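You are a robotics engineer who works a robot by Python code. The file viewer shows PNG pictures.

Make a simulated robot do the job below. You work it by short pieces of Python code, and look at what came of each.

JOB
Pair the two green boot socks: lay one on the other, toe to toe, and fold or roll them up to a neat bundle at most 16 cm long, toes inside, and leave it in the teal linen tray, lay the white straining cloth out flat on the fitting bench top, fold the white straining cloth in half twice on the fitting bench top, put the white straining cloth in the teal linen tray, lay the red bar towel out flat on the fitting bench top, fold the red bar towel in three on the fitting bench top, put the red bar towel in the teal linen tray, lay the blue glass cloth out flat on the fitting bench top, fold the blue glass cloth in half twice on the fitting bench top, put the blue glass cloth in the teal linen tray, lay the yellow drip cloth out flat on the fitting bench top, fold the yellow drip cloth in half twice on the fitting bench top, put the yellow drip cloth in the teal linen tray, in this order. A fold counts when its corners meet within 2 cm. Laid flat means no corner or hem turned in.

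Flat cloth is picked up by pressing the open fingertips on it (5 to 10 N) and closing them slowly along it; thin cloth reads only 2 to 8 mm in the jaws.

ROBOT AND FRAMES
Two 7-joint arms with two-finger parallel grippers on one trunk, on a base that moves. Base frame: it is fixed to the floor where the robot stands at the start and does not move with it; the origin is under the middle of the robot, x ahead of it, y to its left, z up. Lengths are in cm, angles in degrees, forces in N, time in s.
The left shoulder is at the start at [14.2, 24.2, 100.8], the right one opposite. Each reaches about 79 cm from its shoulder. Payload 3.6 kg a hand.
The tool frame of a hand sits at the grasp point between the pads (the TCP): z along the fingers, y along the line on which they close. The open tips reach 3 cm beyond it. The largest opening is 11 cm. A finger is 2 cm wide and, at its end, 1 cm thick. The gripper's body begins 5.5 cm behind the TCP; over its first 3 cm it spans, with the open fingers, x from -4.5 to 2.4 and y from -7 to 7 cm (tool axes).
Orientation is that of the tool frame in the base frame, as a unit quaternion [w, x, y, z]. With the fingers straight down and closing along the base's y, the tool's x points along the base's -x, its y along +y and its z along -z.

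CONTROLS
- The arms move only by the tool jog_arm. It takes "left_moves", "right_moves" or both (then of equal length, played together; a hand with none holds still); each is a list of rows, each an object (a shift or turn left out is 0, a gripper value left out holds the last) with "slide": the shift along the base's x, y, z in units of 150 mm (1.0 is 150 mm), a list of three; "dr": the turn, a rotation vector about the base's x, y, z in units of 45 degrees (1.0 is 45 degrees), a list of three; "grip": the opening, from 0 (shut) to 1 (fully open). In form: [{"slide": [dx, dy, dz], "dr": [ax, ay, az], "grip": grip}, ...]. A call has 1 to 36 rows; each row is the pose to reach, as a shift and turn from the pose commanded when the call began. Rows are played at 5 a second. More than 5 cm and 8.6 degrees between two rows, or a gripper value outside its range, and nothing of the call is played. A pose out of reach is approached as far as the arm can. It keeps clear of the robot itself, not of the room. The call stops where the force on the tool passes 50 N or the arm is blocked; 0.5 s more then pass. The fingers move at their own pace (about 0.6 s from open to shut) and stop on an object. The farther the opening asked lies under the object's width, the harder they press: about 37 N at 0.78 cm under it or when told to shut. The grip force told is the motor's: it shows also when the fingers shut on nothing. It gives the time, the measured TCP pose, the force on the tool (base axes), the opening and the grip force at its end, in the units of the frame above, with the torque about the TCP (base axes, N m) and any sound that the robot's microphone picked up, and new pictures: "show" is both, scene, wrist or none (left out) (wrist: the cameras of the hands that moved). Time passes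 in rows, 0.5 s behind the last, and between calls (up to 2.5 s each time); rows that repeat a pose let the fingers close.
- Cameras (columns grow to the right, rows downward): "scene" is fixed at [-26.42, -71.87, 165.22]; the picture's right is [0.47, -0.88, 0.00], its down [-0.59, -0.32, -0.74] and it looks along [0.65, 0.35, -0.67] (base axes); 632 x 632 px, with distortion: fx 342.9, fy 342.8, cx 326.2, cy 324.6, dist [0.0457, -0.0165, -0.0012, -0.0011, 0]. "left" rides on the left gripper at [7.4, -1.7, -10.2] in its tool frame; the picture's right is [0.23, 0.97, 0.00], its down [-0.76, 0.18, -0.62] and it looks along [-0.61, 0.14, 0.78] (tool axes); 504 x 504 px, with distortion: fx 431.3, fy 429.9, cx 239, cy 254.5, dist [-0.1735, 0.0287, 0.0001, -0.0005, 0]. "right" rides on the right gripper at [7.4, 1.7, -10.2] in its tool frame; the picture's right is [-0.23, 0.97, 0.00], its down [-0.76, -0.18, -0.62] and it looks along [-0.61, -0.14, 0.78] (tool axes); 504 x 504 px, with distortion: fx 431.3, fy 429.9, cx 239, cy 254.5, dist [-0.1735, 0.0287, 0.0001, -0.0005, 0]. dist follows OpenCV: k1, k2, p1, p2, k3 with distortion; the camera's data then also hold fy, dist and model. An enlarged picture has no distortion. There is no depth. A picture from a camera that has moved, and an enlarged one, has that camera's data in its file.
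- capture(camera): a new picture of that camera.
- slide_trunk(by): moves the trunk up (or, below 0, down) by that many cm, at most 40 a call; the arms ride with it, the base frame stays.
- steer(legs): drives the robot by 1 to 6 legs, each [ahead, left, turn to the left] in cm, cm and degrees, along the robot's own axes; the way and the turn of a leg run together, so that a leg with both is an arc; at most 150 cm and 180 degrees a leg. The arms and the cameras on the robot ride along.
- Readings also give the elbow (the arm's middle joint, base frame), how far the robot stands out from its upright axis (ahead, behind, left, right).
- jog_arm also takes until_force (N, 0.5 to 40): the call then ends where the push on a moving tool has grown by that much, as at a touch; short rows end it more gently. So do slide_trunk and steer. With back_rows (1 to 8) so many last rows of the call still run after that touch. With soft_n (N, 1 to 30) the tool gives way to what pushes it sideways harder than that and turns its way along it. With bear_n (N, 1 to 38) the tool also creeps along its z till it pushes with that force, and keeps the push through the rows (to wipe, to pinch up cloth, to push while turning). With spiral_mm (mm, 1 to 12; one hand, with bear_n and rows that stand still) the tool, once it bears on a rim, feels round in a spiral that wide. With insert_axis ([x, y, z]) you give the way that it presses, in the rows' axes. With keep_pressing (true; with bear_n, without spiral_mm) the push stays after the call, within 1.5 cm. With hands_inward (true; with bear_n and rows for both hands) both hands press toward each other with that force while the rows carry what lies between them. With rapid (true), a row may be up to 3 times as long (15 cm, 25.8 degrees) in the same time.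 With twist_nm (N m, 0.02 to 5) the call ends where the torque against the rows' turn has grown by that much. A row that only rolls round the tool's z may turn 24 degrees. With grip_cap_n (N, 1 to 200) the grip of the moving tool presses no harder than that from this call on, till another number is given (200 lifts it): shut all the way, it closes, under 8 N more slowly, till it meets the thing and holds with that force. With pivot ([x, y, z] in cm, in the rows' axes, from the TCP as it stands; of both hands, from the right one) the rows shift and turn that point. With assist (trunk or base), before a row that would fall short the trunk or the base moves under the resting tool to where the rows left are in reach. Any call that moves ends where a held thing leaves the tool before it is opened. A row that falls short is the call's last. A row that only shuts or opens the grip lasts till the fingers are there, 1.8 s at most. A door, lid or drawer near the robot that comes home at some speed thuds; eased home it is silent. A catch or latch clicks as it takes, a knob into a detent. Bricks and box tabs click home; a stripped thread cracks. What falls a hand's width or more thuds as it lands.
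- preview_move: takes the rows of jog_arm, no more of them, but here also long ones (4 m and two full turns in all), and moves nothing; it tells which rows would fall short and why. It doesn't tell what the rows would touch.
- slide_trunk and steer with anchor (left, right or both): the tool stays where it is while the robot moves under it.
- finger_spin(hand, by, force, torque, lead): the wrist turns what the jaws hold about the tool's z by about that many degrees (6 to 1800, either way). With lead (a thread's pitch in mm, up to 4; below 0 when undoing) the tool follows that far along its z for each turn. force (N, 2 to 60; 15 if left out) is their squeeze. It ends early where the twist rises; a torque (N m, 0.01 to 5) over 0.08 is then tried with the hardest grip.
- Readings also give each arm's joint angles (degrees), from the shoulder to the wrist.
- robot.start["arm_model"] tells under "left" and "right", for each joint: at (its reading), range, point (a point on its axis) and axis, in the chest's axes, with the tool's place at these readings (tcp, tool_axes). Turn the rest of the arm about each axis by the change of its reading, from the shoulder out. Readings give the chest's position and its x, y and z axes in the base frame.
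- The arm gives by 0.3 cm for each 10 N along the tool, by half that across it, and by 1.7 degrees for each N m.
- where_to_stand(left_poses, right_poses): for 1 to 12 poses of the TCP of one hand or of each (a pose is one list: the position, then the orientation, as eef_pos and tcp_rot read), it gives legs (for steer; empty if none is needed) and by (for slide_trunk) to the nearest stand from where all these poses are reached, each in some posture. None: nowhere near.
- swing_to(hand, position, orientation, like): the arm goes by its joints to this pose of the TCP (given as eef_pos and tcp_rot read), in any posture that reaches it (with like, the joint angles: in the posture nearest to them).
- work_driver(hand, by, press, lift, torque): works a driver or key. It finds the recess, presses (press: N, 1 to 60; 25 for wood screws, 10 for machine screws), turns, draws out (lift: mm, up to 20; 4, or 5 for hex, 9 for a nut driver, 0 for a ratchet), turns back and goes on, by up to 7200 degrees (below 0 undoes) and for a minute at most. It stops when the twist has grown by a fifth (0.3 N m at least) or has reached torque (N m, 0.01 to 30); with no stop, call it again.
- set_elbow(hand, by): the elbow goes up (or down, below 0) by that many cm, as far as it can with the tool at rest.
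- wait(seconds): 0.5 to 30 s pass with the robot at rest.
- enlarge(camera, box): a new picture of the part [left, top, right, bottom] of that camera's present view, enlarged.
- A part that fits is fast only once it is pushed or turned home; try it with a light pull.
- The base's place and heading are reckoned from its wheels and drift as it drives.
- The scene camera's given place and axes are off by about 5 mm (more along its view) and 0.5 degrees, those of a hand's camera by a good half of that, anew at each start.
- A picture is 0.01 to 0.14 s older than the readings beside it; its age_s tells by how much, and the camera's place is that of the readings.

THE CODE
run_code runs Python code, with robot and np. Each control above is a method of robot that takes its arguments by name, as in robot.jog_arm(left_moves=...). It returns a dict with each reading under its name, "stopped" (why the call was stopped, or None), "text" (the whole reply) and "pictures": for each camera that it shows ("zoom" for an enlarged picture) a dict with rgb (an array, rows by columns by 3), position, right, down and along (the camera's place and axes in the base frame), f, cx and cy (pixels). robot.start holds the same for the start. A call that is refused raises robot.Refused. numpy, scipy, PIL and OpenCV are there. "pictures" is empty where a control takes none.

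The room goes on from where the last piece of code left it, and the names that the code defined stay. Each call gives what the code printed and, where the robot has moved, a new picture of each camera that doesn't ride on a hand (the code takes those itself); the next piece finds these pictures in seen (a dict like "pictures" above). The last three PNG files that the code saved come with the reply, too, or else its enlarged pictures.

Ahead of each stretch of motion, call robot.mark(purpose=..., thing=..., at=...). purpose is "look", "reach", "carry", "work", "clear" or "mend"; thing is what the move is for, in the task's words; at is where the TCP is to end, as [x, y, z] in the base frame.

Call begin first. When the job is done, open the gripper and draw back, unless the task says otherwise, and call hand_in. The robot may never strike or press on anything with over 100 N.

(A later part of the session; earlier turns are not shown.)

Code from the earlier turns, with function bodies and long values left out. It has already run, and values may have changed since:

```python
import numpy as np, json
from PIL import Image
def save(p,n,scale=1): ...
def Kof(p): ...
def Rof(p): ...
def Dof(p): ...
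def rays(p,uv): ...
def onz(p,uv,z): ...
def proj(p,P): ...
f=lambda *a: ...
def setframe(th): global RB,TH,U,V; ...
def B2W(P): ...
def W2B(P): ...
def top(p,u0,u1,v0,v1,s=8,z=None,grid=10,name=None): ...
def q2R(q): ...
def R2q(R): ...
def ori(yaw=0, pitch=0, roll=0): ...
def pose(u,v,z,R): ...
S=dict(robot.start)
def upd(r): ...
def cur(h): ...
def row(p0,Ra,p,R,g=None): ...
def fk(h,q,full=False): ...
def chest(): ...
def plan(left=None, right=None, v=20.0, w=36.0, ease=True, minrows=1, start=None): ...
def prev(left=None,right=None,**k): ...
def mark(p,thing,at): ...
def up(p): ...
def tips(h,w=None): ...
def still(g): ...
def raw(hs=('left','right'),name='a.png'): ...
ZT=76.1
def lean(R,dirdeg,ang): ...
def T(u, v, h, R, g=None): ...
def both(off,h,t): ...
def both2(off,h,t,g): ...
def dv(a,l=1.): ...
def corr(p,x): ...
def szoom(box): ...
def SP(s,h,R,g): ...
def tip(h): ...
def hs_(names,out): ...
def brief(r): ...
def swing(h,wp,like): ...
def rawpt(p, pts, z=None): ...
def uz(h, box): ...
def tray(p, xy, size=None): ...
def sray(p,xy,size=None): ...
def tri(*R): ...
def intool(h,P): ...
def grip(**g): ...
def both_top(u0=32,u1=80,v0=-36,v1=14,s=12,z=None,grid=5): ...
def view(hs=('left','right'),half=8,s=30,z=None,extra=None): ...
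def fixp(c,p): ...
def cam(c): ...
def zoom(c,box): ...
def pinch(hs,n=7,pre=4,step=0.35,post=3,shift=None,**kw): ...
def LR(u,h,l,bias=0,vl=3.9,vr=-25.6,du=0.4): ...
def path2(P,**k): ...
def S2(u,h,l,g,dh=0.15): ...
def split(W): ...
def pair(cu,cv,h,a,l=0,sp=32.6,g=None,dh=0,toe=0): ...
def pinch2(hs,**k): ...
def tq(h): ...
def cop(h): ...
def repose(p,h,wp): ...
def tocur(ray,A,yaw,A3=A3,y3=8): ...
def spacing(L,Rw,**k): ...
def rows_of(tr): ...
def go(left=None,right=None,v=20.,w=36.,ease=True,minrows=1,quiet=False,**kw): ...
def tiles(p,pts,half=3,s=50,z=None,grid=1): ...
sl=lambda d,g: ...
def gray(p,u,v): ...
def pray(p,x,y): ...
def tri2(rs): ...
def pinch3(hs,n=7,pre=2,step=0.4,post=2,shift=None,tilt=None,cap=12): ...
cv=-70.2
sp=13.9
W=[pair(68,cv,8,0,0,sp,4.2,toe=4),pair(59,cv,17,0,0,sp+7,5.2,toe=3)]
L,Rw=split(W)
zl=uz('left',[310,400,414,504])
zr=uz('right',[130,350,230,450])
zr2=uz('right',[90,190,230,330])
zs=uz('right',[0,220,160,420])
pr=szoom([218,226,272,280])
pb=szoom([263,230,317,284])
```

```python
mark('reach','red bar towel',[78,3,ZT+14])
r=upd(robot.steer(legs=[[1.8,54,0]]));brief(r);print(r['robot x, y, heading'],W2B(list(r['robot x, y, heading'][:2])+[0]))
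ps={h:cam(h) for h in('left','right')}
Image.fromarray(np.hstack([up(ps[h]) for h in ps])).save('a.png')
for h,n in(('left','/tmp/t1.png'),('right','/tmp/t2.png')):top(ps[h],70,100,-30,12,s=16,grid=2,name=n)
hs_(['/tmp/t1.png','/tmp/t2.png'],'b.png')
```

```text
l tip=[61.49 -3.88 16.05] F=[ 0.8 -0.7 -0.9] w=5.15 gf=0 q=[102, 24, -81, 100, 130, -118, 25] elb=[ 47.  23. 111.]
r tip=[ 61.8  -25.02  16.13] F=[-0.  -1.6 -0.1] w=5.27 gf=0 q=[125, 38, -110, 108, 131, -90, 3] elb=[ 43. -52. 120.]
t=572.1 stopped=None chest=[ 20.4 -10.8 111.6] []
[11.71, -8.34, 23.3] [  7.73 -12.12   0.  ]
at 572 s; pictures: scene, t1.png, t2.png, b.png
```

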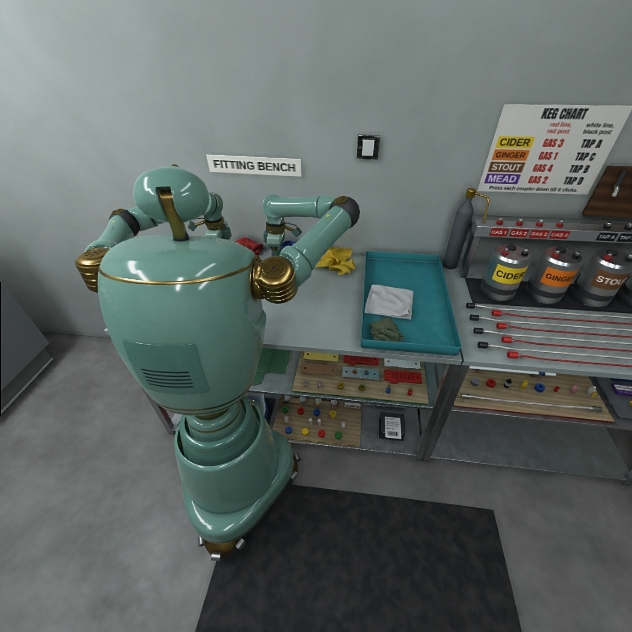

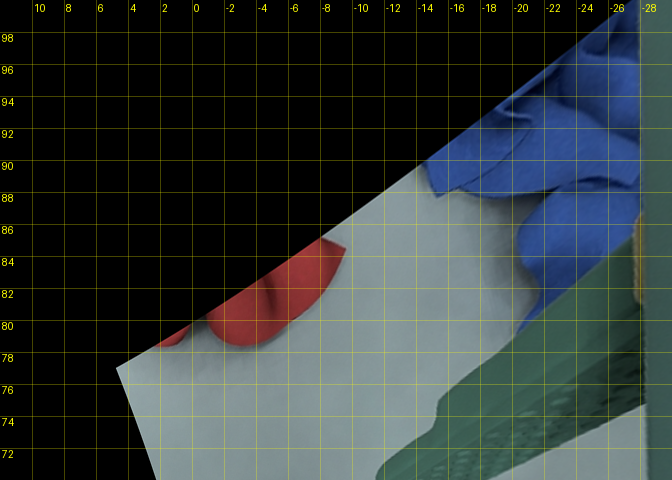

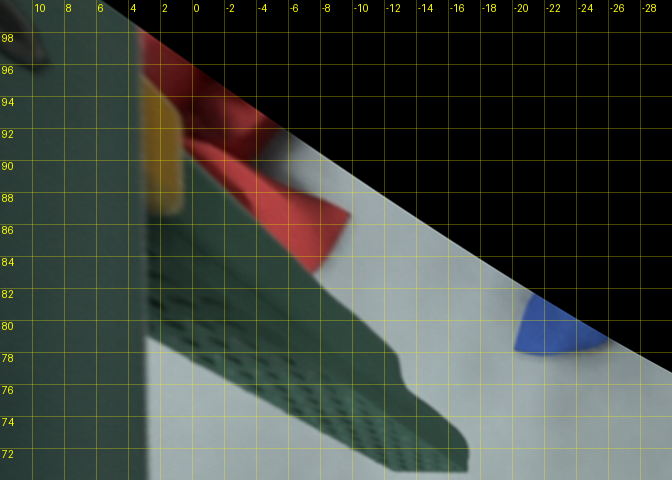

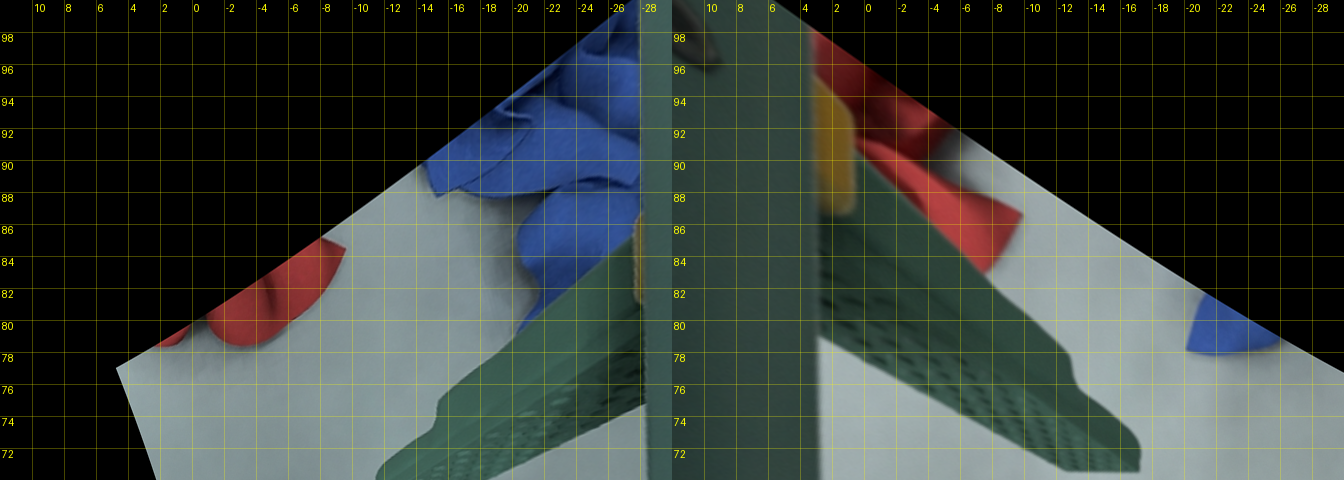

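```python
mark('reach','red bar towel',[77.5,4,ZT+12])
L=[T(77,5,9,lean(ori(-115),0,4),4.2)];Rw=[T(73,-14,15,lean(ori(100),0,4),4.2)]
t=prev(L,Rw)
if 'every' in t:
    go(L,Rw,v=20)
    ps={h:cam(h) for h in('left','right')}
    Image.fromarray(np.hstack([up(ps[h]) for h in ps])).save('a.png')
    for h,n in(('left','/tmp/t1.png'),('right','/tmp/t2.png')):top(ps[h],74,96,-12,10,s=30,grid=2,name=n)
    hs_(['/tmp/t1.png','/tmp/t2.png'],'b.png')
```

```text
6 rows: every row is in reach
l tip=[76.36  4.96  9.37] F=[0.8 0.9 0.3] w=4.14 gf=0 q=[90, 17, -68, 61, 105, -116, -38] elb=[ 47.  20. 106.]
r tip=[ 72.06 -13.1   14.63] F=[ 0.2  1.  -0.2] w=4.34 gf=0 q=[115, 8, -105, 68, 131, -96, -14] elb=[ 50. -37. 117.]
t=574.3 stopped=None chest=[ 19.7 -11.5 111.5] []
at 574 s; pictures: scene, t1.png, t2.png, b.png
```

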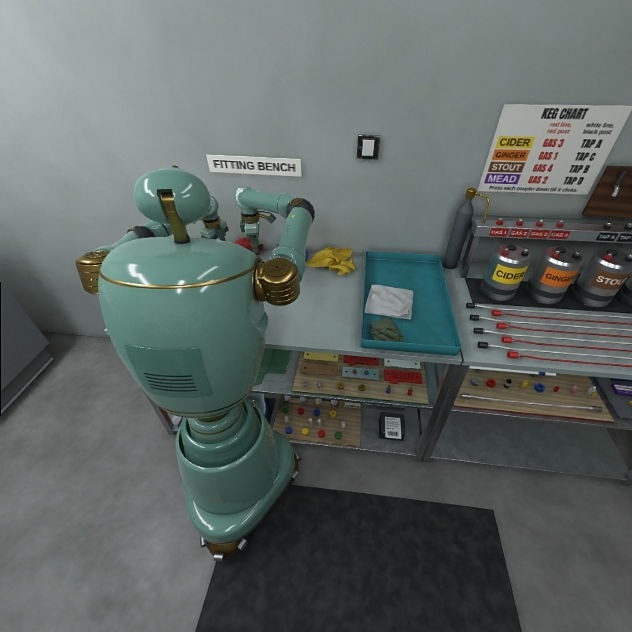

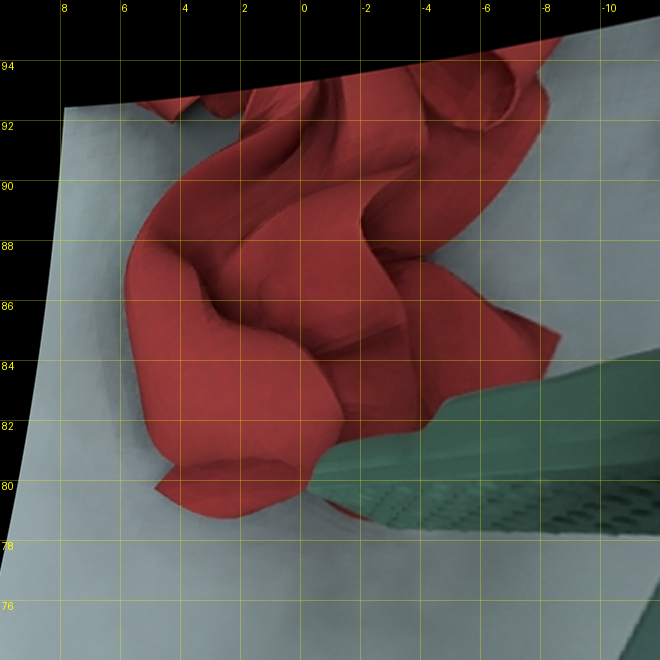

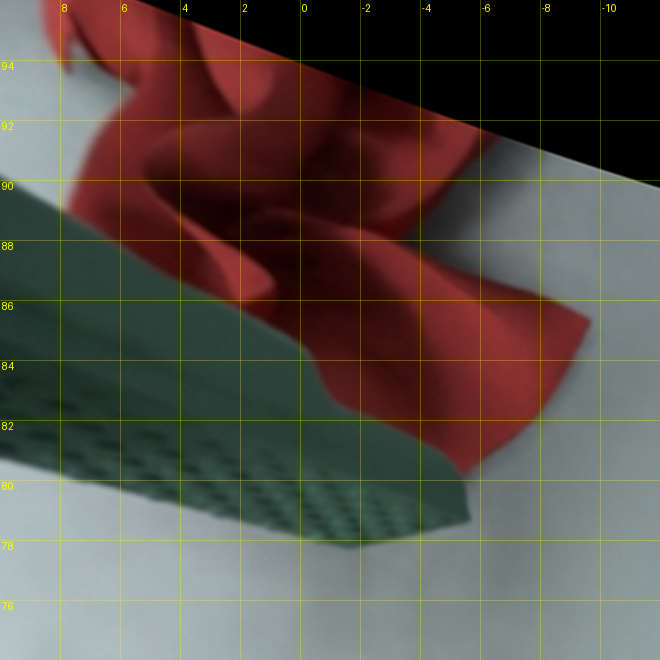

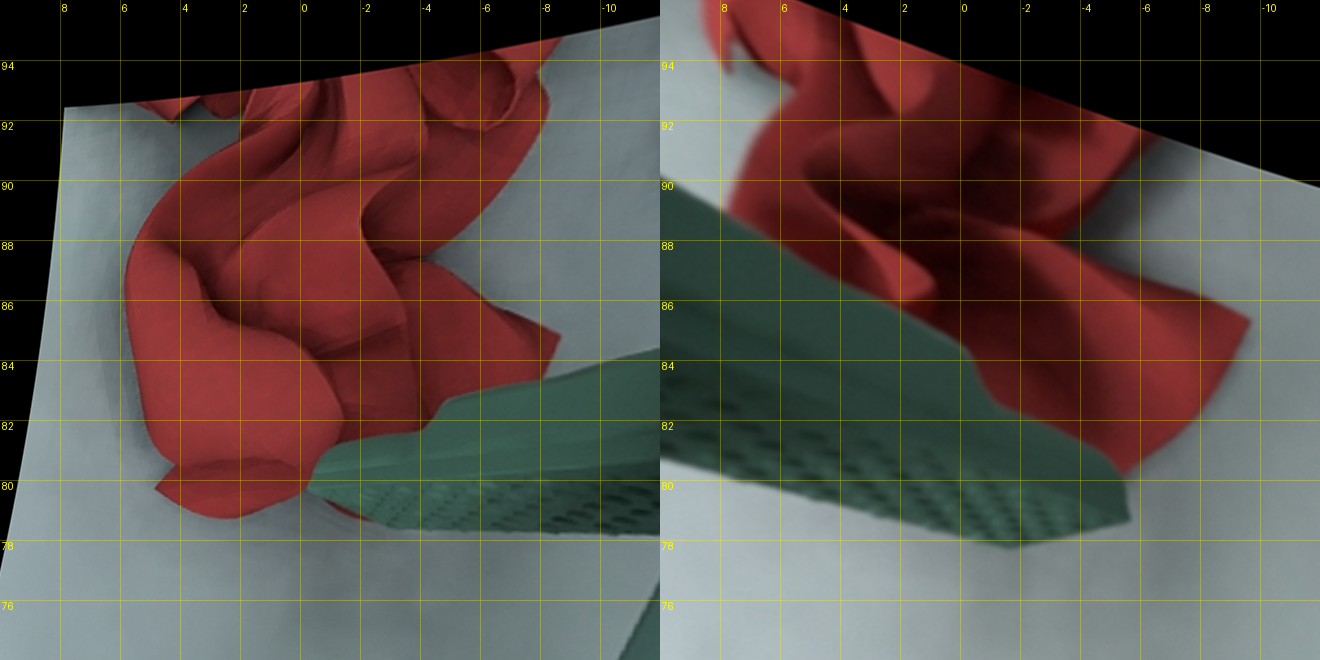

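```python
mark('work','red bar towel',[66,-17,ZT+3])
Rk=ori(25+90,0);Rk=lean(Rk,25,33)
Rk2=lean(ori(100),20,12)
L=[T(70,10,13,ori(-95),4.2)]*2;Rw=[T(80.5,-7.8,5,Rk,0.3),T(83.3,-6.2,0.3,Rk,0)]
t=prev(L,Rw)
if 'every' in t:
    go(L,Rw,v=18,w=45,quiet=True)
    r=go(None,[T(83.3,-6.2,-0.5,Rk,0)],v=2,minrows=3,until_force=3)
    ps={h:cam(h) for h in('left','right')}
    Image.fromarray(np.hstack([up(ps[h]) for h in ps])).save('a.png')
```

```text
7 rows: right hand would fall short: row 7 (row 7: the arm is stretched; short by 1.3 cm and 0.0 degrees; the last pose is in reach with the trunk moved by -10.0 cm; with assist the robot looks for a place from which the rows are in reach)
at 574 s; pictures: scene
```

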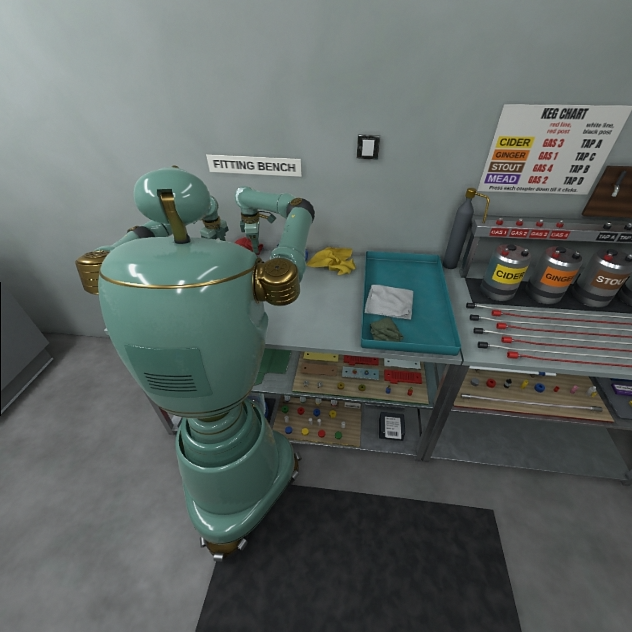

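```python
r=upd(robot.slide_trunk(by=-7,anchor='both'));brief(r)
Rk=lean(ori(115),25,31)
L=[T(70,10,13,ori(-95),4.2)]*2;Rw=[T(80.5,-7.8,5,Rk,0.3),T(83.1,-6.4,0.4,Rk,0)]
t=prev(L,Rw)
if 'every' in t:
    go(L,Rw,v=18,w=45,quiet=True)
    r=go(None,[T(83.1,-6.4,-0.5,Rk,0)],v=2,minrows=3,until_force=3)
    ps={h:cam(h) for h in('left','right')}
    Image.fromarray(np.hstack([up(ps[h]) for h in ps])).save('a.png')
```

```text
l tip=[76.47  5.19  9.31] F=[-0.4 -0.4  0.2] w=4.14 gf=0 q=[101, 22, -69, 71, 118, -126, -26] elb=[ 49.  22. 102.]
r tip=[ 72.45 -13.46  14.92] F=[-0.4 -0.3 -0.2] w=4.34 gf=0 q=[128, 11, -104, 73, 139, -102, -9] elb=[ 51. -38. 115.]
t=576.6 stopped=None chest=[ 22.3 -11.7 104.6] []
7 rows: every row is in reach
l tip=[70.1  10.14 13.  ] F=[0.4 0.4 0.1] w=4.14 gf=0 q=[109, 35, -76, 87, 137, -130, 2] elb=[ 47.  29. 106.]
r tip=[82.76 -5.63  0.64] F=[-0.4 -0.1  0.7] w=0.49 gf=0 q=[107, 4, -104, 63, 90, -62, -27] elb=[ 53. -33. 104.]
t=579.1 stopped=stopped in row 1 (right hand): the force on the tool changed by as much as was asked; the commanded pose now lies on the row's line, as far along as the tool got chest=[ 22.5 -11.  104.5] ["stopped in row 1 (right hand): the force on the tool changed by as much as was asked; the commanded pose now lies on the row's line, as far along as the tool got"]
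at 579 s; pictures: scene, a.png
```

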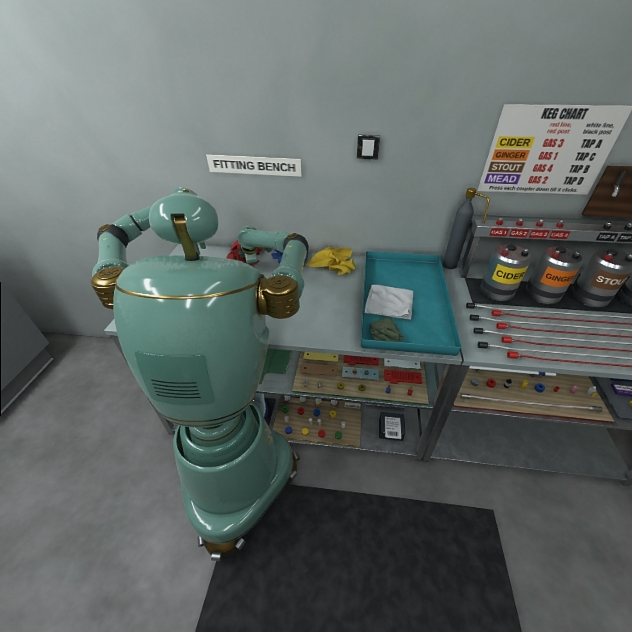

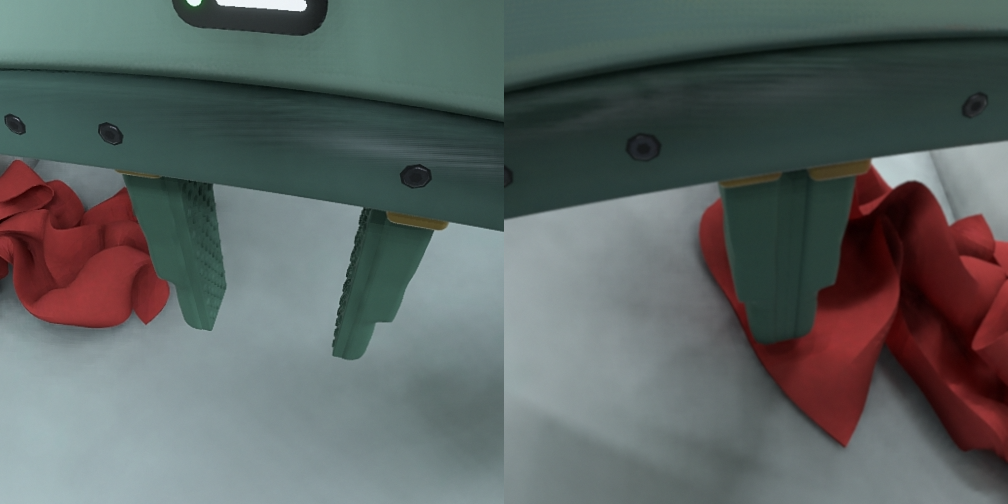

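```python
Rw=[T(82.6,-5.75,0.45,Rk,0),T(75,-11,0.4,lean(ori(105),25,22),0),T(66,-18,0.2,lean(ori(95),25,10),0)]
r=go(None,Rw,v=9,bear_n=4)
ps={h:cam(h) for h in('left','right')}
Image.fromarray(np.hstack([up(ps[h]) for h in ps])).save('a.png')
for h,n in(('left','/tmp/t1.png'),('right','/tmp/t2.png')):top(ps[h],58,92,-26,10,s=18,grid=2,name=n)
hs_(['/tmp/t1.png','/tmp/t2.png'],'b.png')
```

```text
l tip=[70.56 10.2  13.01] F=[ 0.3 -0.1  0.3] w=4.14 gf=0 q=[109, 35, -76, 87, 136, -131, 2] elb=[ 47.  30. 106.]
r tip=[ 67.08 -18.29   0.17] F=[ 2.4  1.7 14.6] w=0.00 gf=14 q=[116, 27, -109, 104, 105, -79, 8] elb=[ 51. -46. 107.]
t=582.5 stopped=None chest=[ 22.4 -10.8 104.4] []
at 583 s; pictures: scene, t1.png, t2.png, b.png
```

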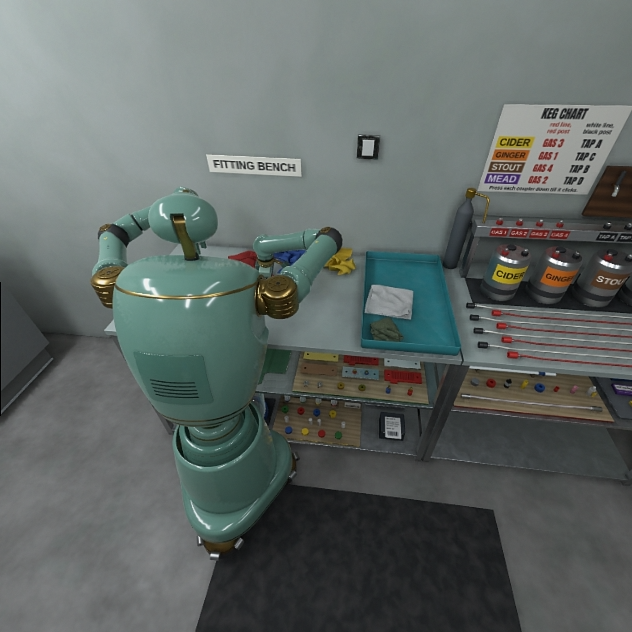

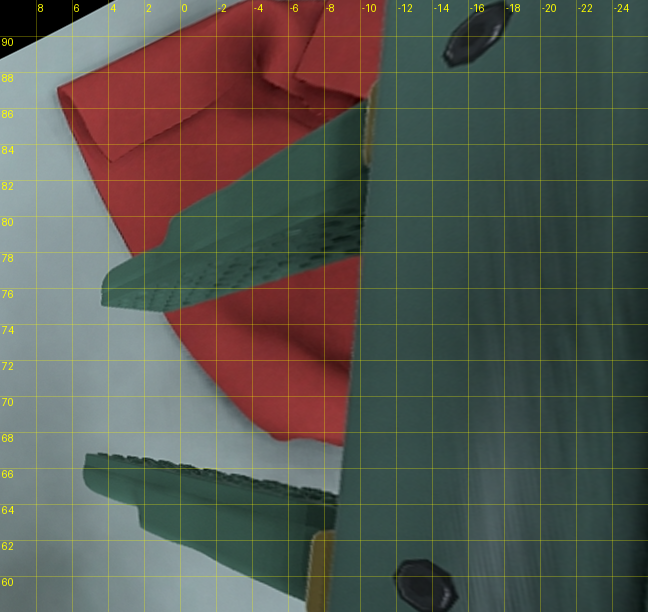

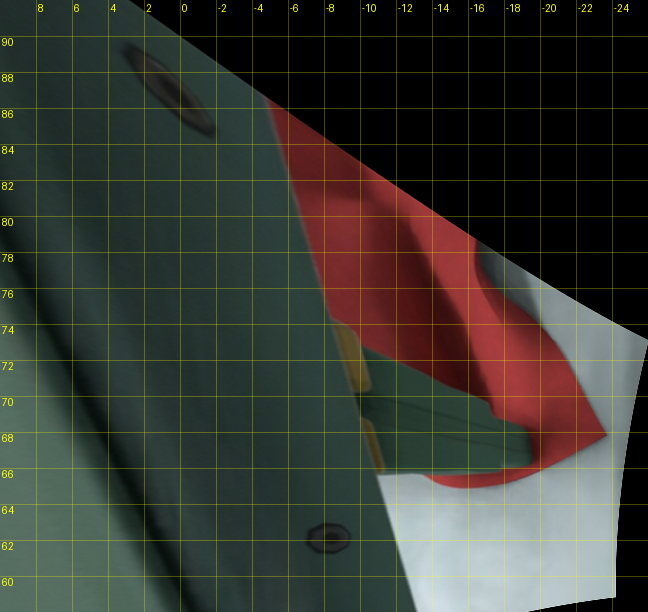

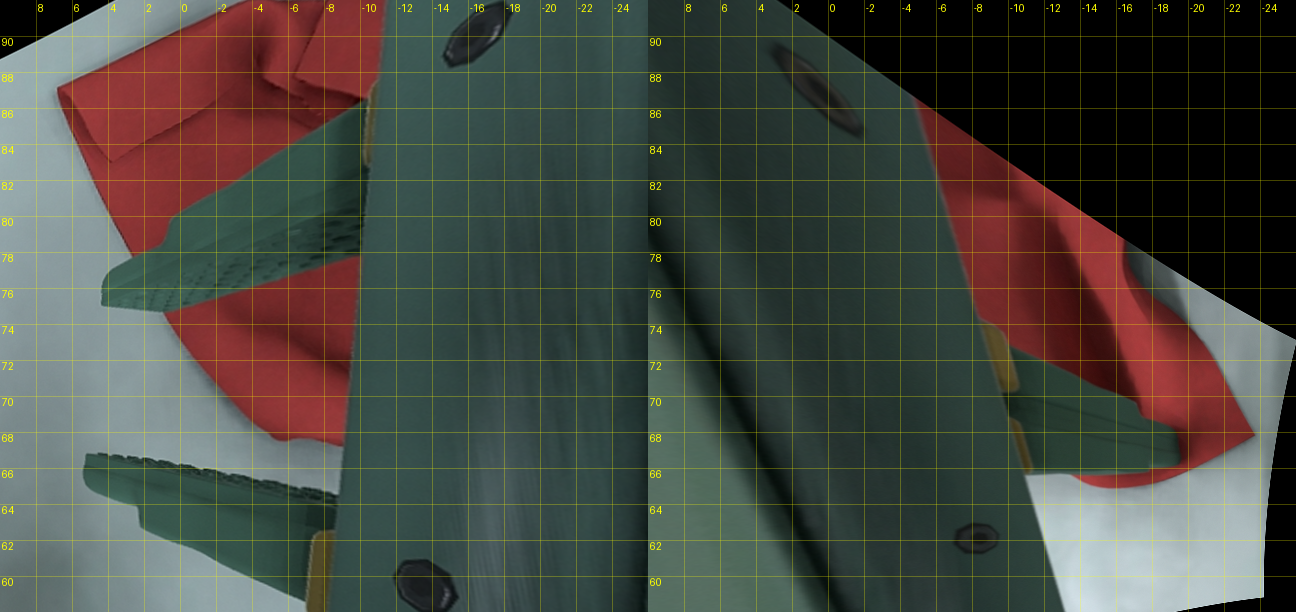

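```python
mark('reach','red bar towel',[68,-23,ZT+19])
go([T(73,7,19,ori(-105),4.8)]*2,[T(67,-18.5,5,lean(ori(95),25,6),1.0),T(69,-22,18,ori(105),4.8)],v=20)
ps=both_top(58,98,-28,14,16,None,2)
```

```text
l tip=[72.93  7.24 18.91] F=[ 0.2  0.6 -0.1] w=4.77 gf=0 q=[117, 27, -77, 75, 144, -137, -5] elb=[ 49.  26. 109.]
r tip=[ 68.6  -22.17  17.65] F=[-0.6  0.8 -0.5] w=4.79 gf=0 q=[133, 27, -103, 88, 147, -109, -10] elb=[ 49. -46. 116.]
t=585.1 stopped=None chest=[ 22.6 -10.6 104.4] []
at 585 s; pictures: scene, t2.png, a.png, b.png
```

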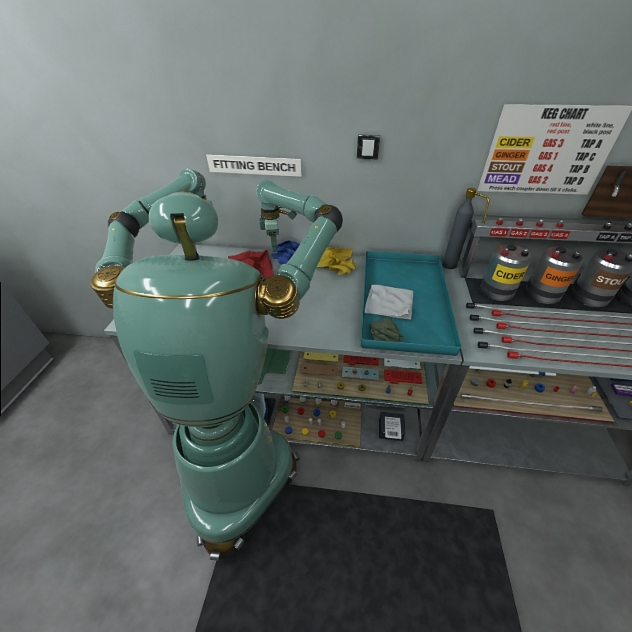

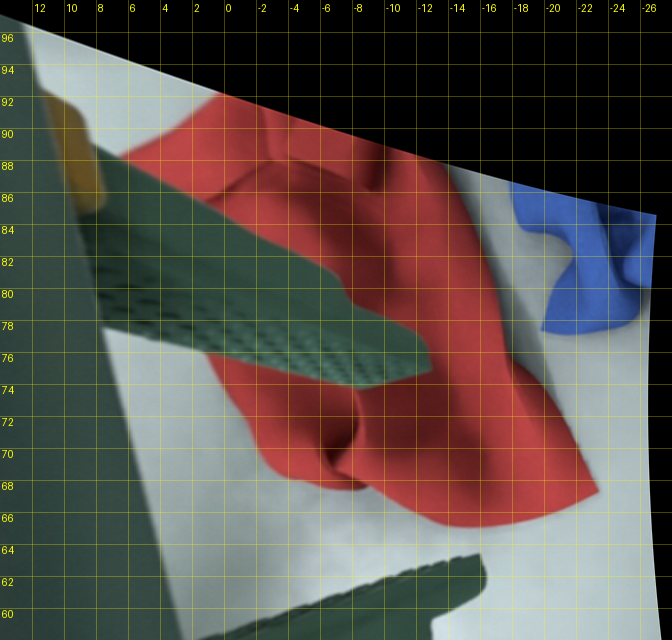

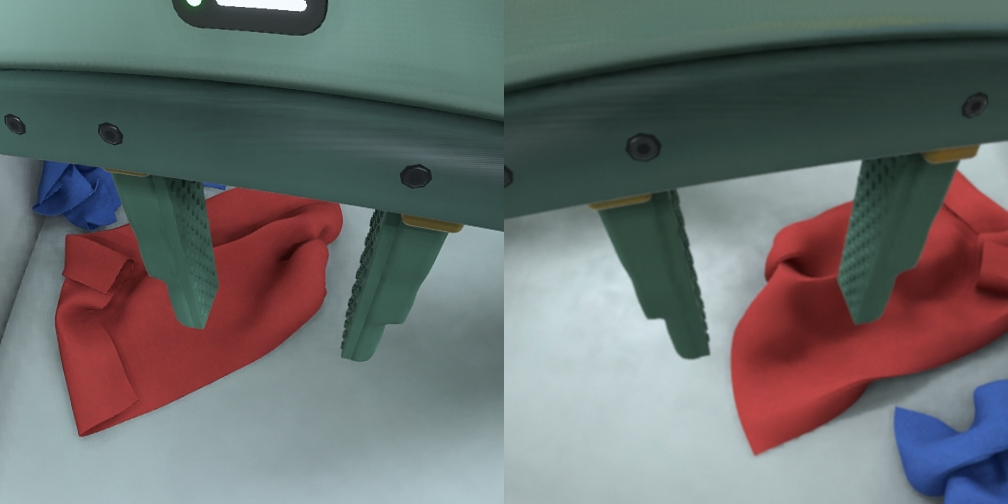

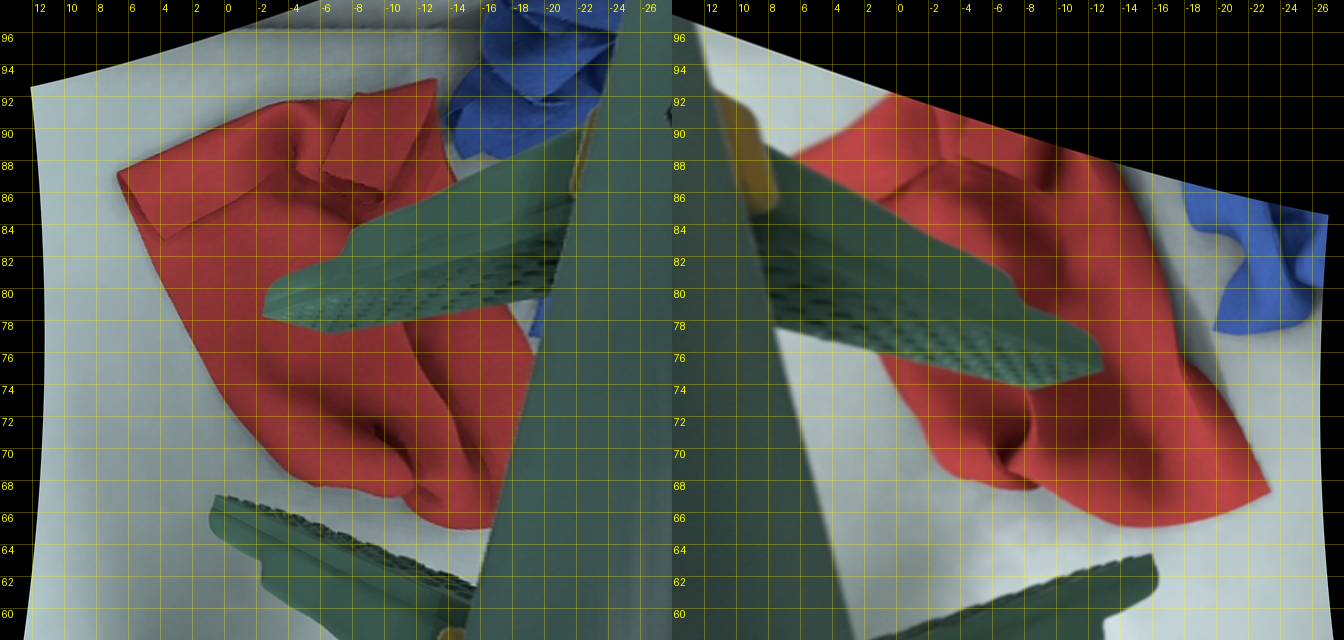

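```python
mark('reach','red bar towel',[67.7,-19.8,ZT+3])
RA=ori(23)
L=[T(66,12,20,ori(-92),4.0),T(60,16,22,ori(-85,15),3.6)];Rw=[T(68,-20.5,6,ori(35),4.4),T(67.7,-19.8,0.9,RA,4.2)]
t=prev(L,Rw)
if 'every' in t:
    go(L,Rw,v=18,w=50)
    ps=view(('right',),half=6,s=42)
```

```text
14 rows: every row is in reach
l tip=[60.14 15.9  21.96] F=[-0.4 -0.  -0.4] w=3.66 gf=0 q=[121, 60, -74, 108, 156, -125, 11] elb=[ 37.  40. 109.]
r tip=[ 67.9  -19.6    0.89] F=[ 1.   0.3 -0.8] w=4.23 gf=0 q=[127, 19, -124, 92, 129, -74, 63] elb=[ 51. -42. 113.]
t=588.7 stopped=None chest=[ 22.5 -10.8 104.6] []
at 589 s; pictures: scene, t.png, a.png, b.png
```

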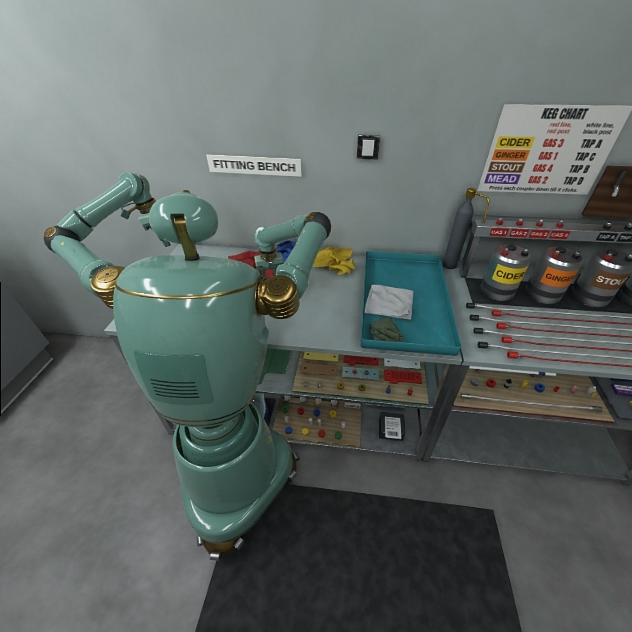

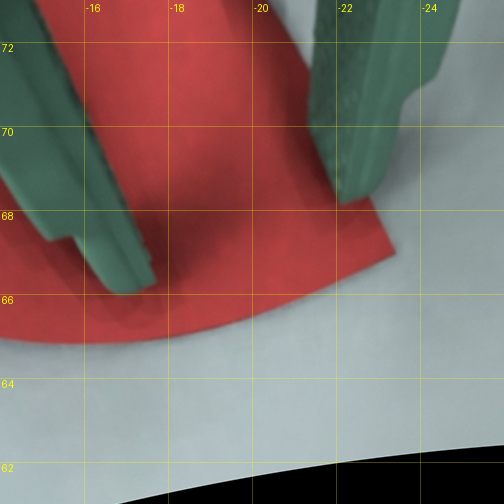

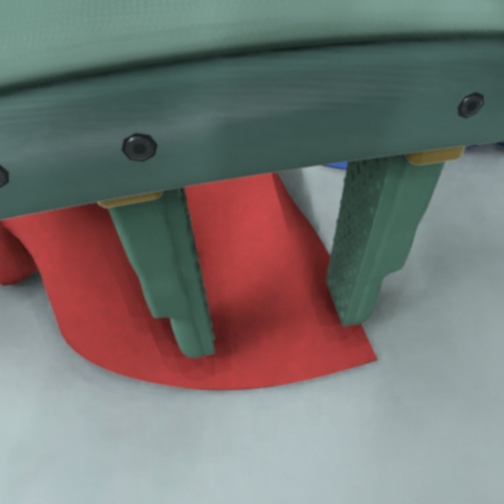

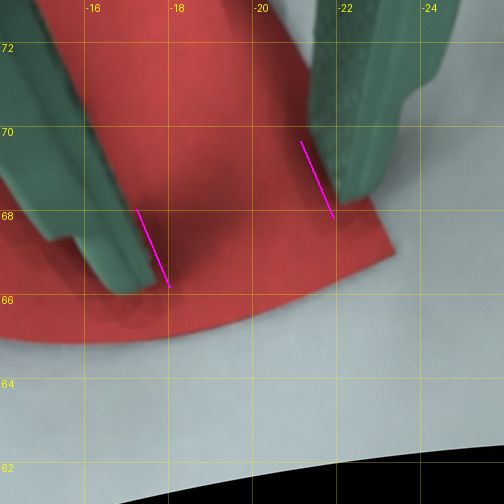

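```python
mark('work','red bar towel',[67.7,-19.8,ZT+3])
go(None,[T(67.75,-19.55,0.25,RA,4.2)],v=4,minrows=1,quiet=True)
r=pinch3(['right'],n=7,pre=3,step=0.5,cap=12)
z=uz('right',[150,230,420,460]);Image.fromarray(up(z)).save('a.png')
```

```text
l tip=[60.11 15.9  21.98] F=[-0.2  0.1  0.6] w=3.66 gf=0 q=[121, 60, -74, 108, 156, -125, 11] elb=[ 37.  40. 108.]
r tip=[ 67.79 -19.31   0.13] F=[1.7 0.2 8.1] w=0.29 gf=13 q=[126, 19, -124, 93, 126, -73, 64] elb=[ 51. -42. 112.]
t=594.9 stopped=None chest=[ 22.5 -10.8 104.6] ['left_mean force: [-0.09, -0.09, 0.22]', 'right_mean force: [0.73, 0.19, 7.58]']
at 595 s; pictures: scene, a.png
```

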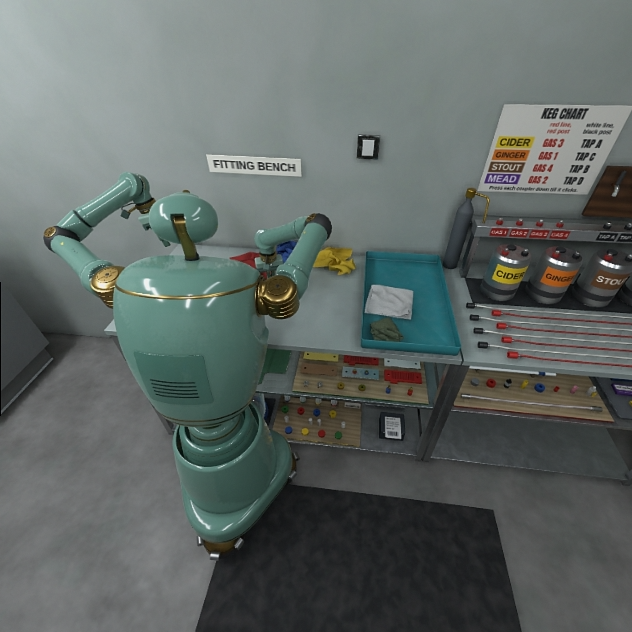

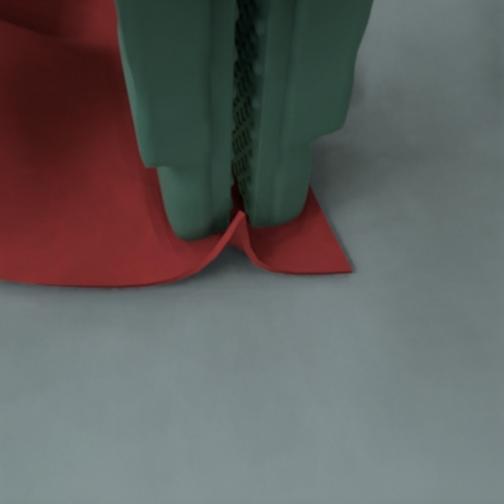

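```python
mark('work','red bar towel',[52,-23,ZT+52])
L=[T(60,16,22,ori(-85,15),3.6)]*2;Rw=[T(62,-17,5,ori(35),0),T(56,-17,18,ori(55),0)]
go(None,Rw,v=18,quiet=True)
r=upd(robot.slide_trunk(by=24,anchor='both'));brief(r)
L=[T(56,8,22,ori(-88,45),3.6),T(52,1,20,ori(-90,70),3.6)];Rw=[T(54,-20,35,ori(75),0),T(52,-23,49,ori(90),0)]
t=prev(L,Rw)
if 'every' in t:
    go(L,Rw,v=18,w=40)
    ps={h:cam(h) for h in('left','right')}
    Image.fromarray(np.hstack([up(ps[h]) for h in ps])).save('a.png')
    p=szoom([200,200,330,330]);Image.fromarray(p['rgb']).save('c.png')
```

```text
l tip=[60.05 15.86 21.99] F=[-0.9  0.1  0.3] w=3.66 gf=0 q=[72, 53, -73, 95, 115, -94, -20] elb=[ 31.  37. 121.]
r tip=[ 55.79 -17.12  17.71] F=[ 0.9 -0.   0.8] w=0.25 gf=13 q=[103, 17, -123, 97, 112, -68, 43] elb=[ 44. -41. 131.]
t=601.9 stopped=None chest=[ 14.9 -10.9 128.8] []
10 rows: every row is in reach
l tip=[51.97  1.18 20.05] F=[0.6 0.7 0.5] w=3.66 gf=0 q=[34, 50, -50, 97, 142, -64, -69] elb=[ 24.  36. 110.]
r tip=[ 51.91 -23.24  48.81] F=[ 0.2 -0.3 -0.1] w=0.25 gf=12 q=[138, 33, -106, 106, 159, -107, 13] elb=[ 35. -49. 147.]
t=605.2 stopped=None chest=[ 15.1 -10.9 128.5] []
at 606 s; pictures: scene, a.png, c.png
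```

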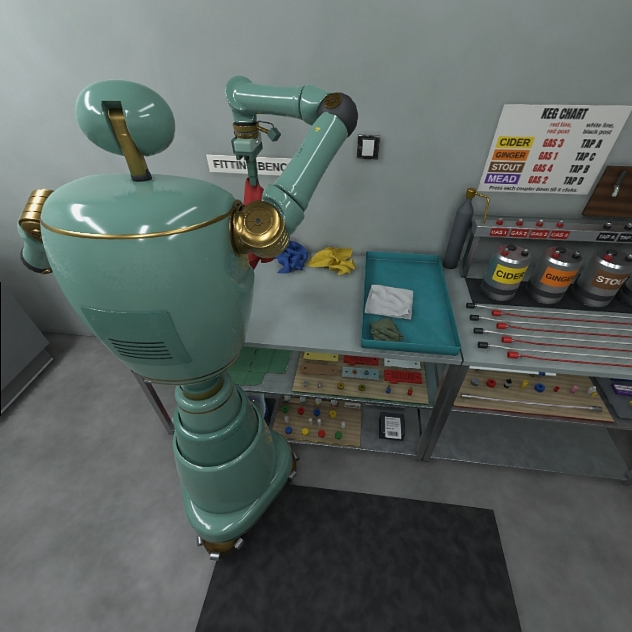

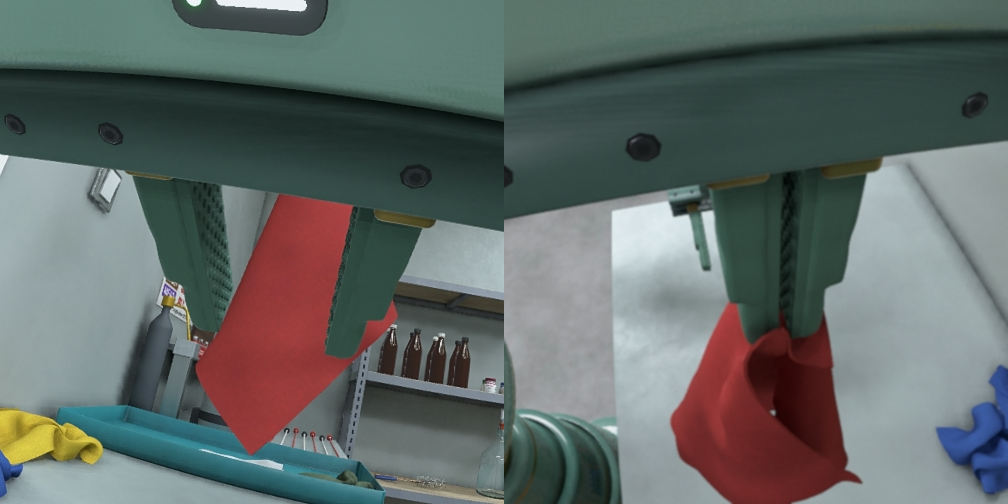

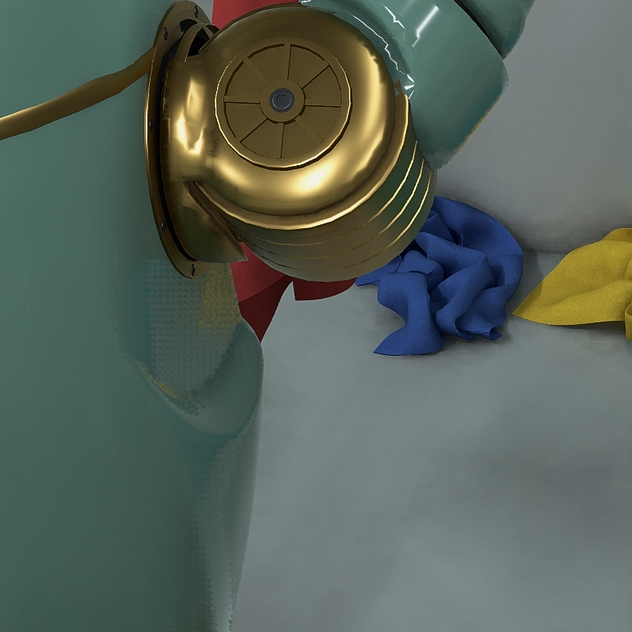

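```python
zr=uz('right',[150,280,380,504]);zl=uz('left',[170,180,430,470])
Image.fromarray(np.hstack([up(zl),up(zr)])).save('a.png')
p=szoom([235,235,295,285]);Image.fromarray(p['rgb']).save('c.png')
```

```text
at 610 s; pictures: a.png, c.png
```

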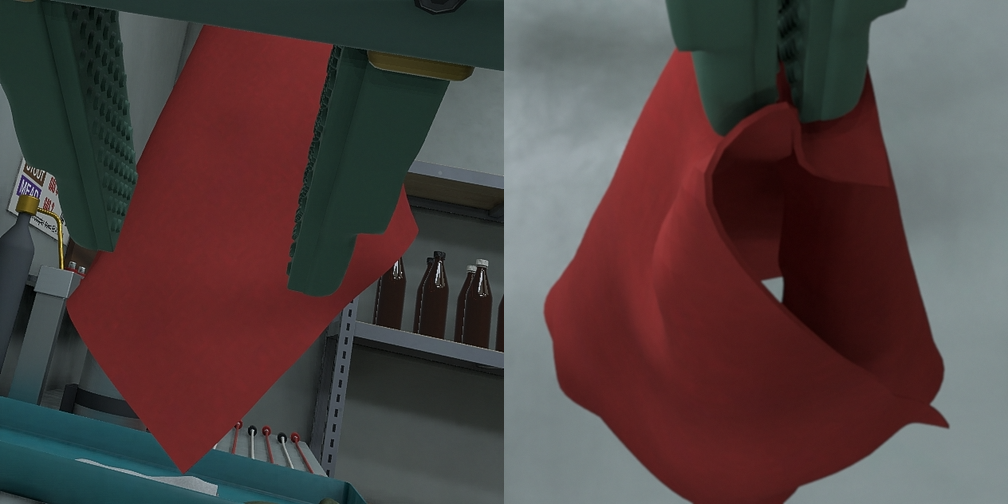

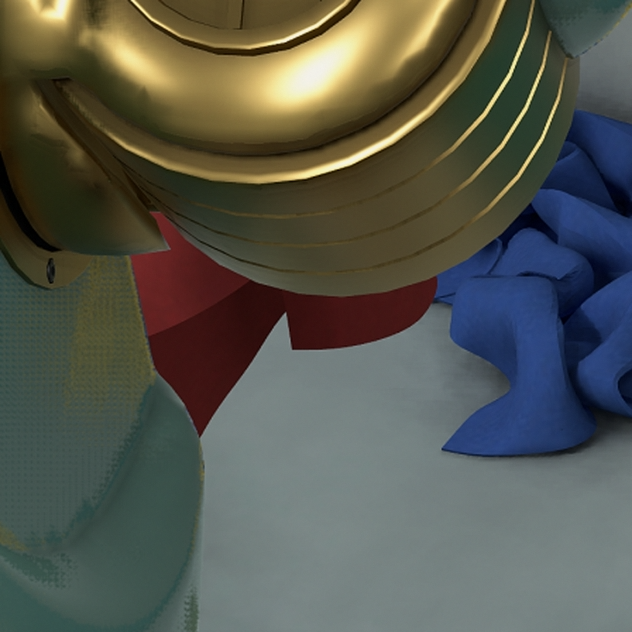

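```python
print(robot.start['arm_model']['right'])
for yw in (265,285,300):
    Rw=[T(50,-18,49,ori(90+(yw-90)/3),0),T(48,-13,49,ori(90+2*(yw-90)/3),0),T(46,-9,49,ori(yw),0)]
    L=[T(55,8,21,ori(-100,70),4.5),T(55,11,21,ori(-115,68),4.5),T(54,10,20,ori(-130,68),4.5)]
    prev(L,Rw,w=42)
prev([T(54,10,20,ori(-130,68),4.5),T(47,1,18,ori(-150,68),4.5)],None)
print(S["right joints allow a turn about the tool's z of"])
```

```text
{'at': [28.49, -3.84, -34.07, 25.54, 15.21, -39.86, 40.82], 'range': [[-66.0, 170.0], [-23.0, 147.0], [-147.0, 147.0], [2.0, 144.0], [-164.0, 164.0], [-164.0, 164.0], [-172.0, 172.0]], 'point': [[3.79, -20.12, -0.44], [3.85, -26.92, -0.61], [8.18, -26.04, -8.87], [20.33, -22.37, -26.88], [25.71, -20.73, -34.74], [39.87, -14.39, -46.68], [41.65, -14.12, -51.88]], 'axis': [[0.009, -0.9996, -0.0259], [-0.8862, 0.0041, -0.4634], [0.4617, 0.094, -0.8821], [0.5295, -0.827, 0.189], [0.7234, 0.3238, -0.6098], [0.7035, -0.6335, -0.322], [0.3226, 0.0492, -0.9452]], 'slides': [False, False, False, False, False, False, False], 'tcp': [46.01, -13.45, -64.64], 'tool_axes': [[-0.9465, 0.0065, -0.3227], [-0.0098, 0.9988, 0.0487], [0.3226, 0.0492, -0.9452]]}
23 rows: left hand would fall short: row 18, 19, 20, 21, 22, 23 (row 18: joint 5, 6 at its end (1 is at the shoulder); short by 0.2 cm and 3.0 degrees; the last pose is in reach with the trunk moved by -10.0 cm; with assist the robot looks for a place from which the rows are in reach)
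25 rows: left hand would fall short: row 20, 21, 22, 23, 24, 25 (row 20: joint 5, 6 at its end (1 is at the shoulder); short by 0.2 cm and 3.0 degrees; the last pose is in reach with the trunk moved by -10.0 cm; with assist the robot looks for a place from which the rows are in reach)
27 rows: left hand would fall short: row 22, 23, 24, 25, 26, 27 (row 22: joint 5, 6 at its end (1 is at the shoulder); short by 0.2 cm and 4.0 degrees; the last pose is in reach with the trunk moved by -10.0 cm; with assist the robot looks for a place from which the rows are in reach)
10 rows: left hand would fall short: row 6, 7, 8, 9, 10 (row 6: joint 5, 6 at its end (1 is at the shoulder); short by 0.2 cm and 7.0 degrees; another posture of the arm reaches the last pose; with assist the robot looks for a place from which the rows are in reach)
[180.0, -210.0]
at 613 s; pictures: scene
```

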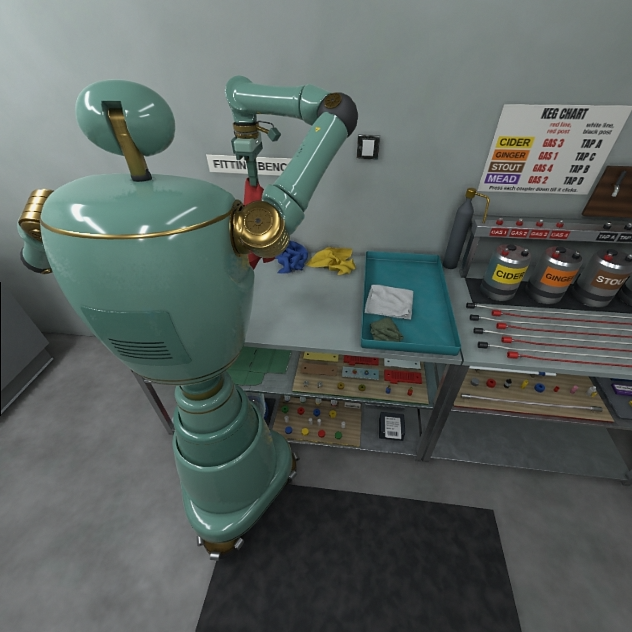

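```python
for yw,pt in ((312,55),(322,60)):
    Rw=[T(50,-18,49,ori(90+(yw-90)/3),0),T(48,-13,49,ori(90+2*(yw-90)/3),0),T(46,-9,49,ori(yw),0)]
    L=[T(54,8,22,ori(-95,65),4.5),T(53,12,22,ori(-103,pt),4.5),T(51,12,21,ori(-112,pt),4.5)]
    prev(L,Rw,w=42)
for ps_,pt in ((-120,60),(-130,55),(-140,50)):
    prev([T(51,12,21,ori(-112,pt),4.5),T(44,-3,18,ori(ps_,pt),4.5)],None)
```

```text
28 rows: every row is in reach
29 rows: every row is in reach
10 rows: every row is in reach
10 rows: every row is in reach
11 rows: every row is in reach
at 613 s; pictures: scene
```

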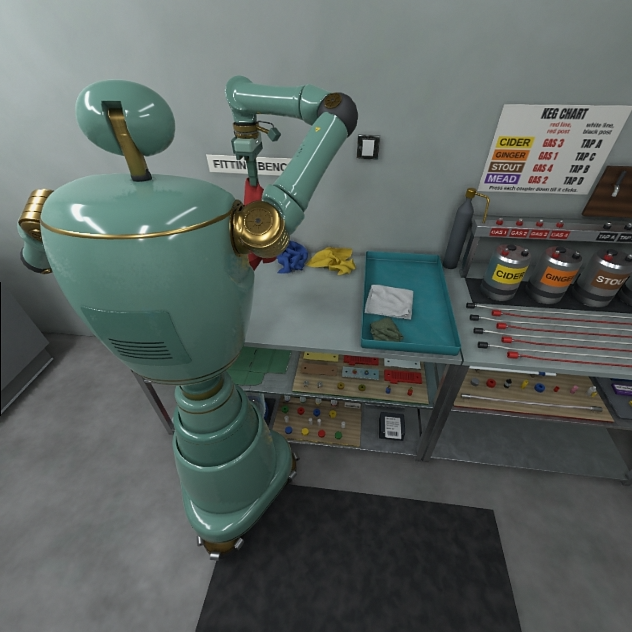

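```python
mark('reach','red bar towel',[50,12,ZT+22])
yw=312;pt=62
Rw=[T(50,-18,49,ori(90+(yw-90)/3),0),T(48,-13,49,ori(90+2*(yw-90)/3),0),T(46,-9,49,ori(yw),0)]
L=[T(54,8,22,ori(-95,66),4.5),T(53,12,21,ori(-103,pt),4.5),T(51,12,19,ori(-112,pt),4.5)]
t=prev(L,Rw,w=42)
if 'every' in t:
    go(L,Rw,w=42)
    ps={h:cam(h) for h in('left','right')}
    Image.fromarray(np.hstack([up(ps[h]) for h in ps])).save('a.png')
```

```text
28 rows: every row is in reach
l tip=[50.98 11.84 19.04] F=[ 0.  -0.4 -0.5] w=4.56 gf=0 q=[47, 51, -56, 77, 158, -105, -70] elb=[ 28.  36. 114.]
r tip=[46.17 -8.89 49.11] F=[-0.2  0.3 -0.2] w=0.24 gf=12 q=[109, 8, -68, 100, 164, -143, -156] elb=[ 44. -36. 138.]
t=620.3 stopped=None chest=[ 15.1 -10.9 128.6] []
at 621 s; pictures: scene, a.png
```

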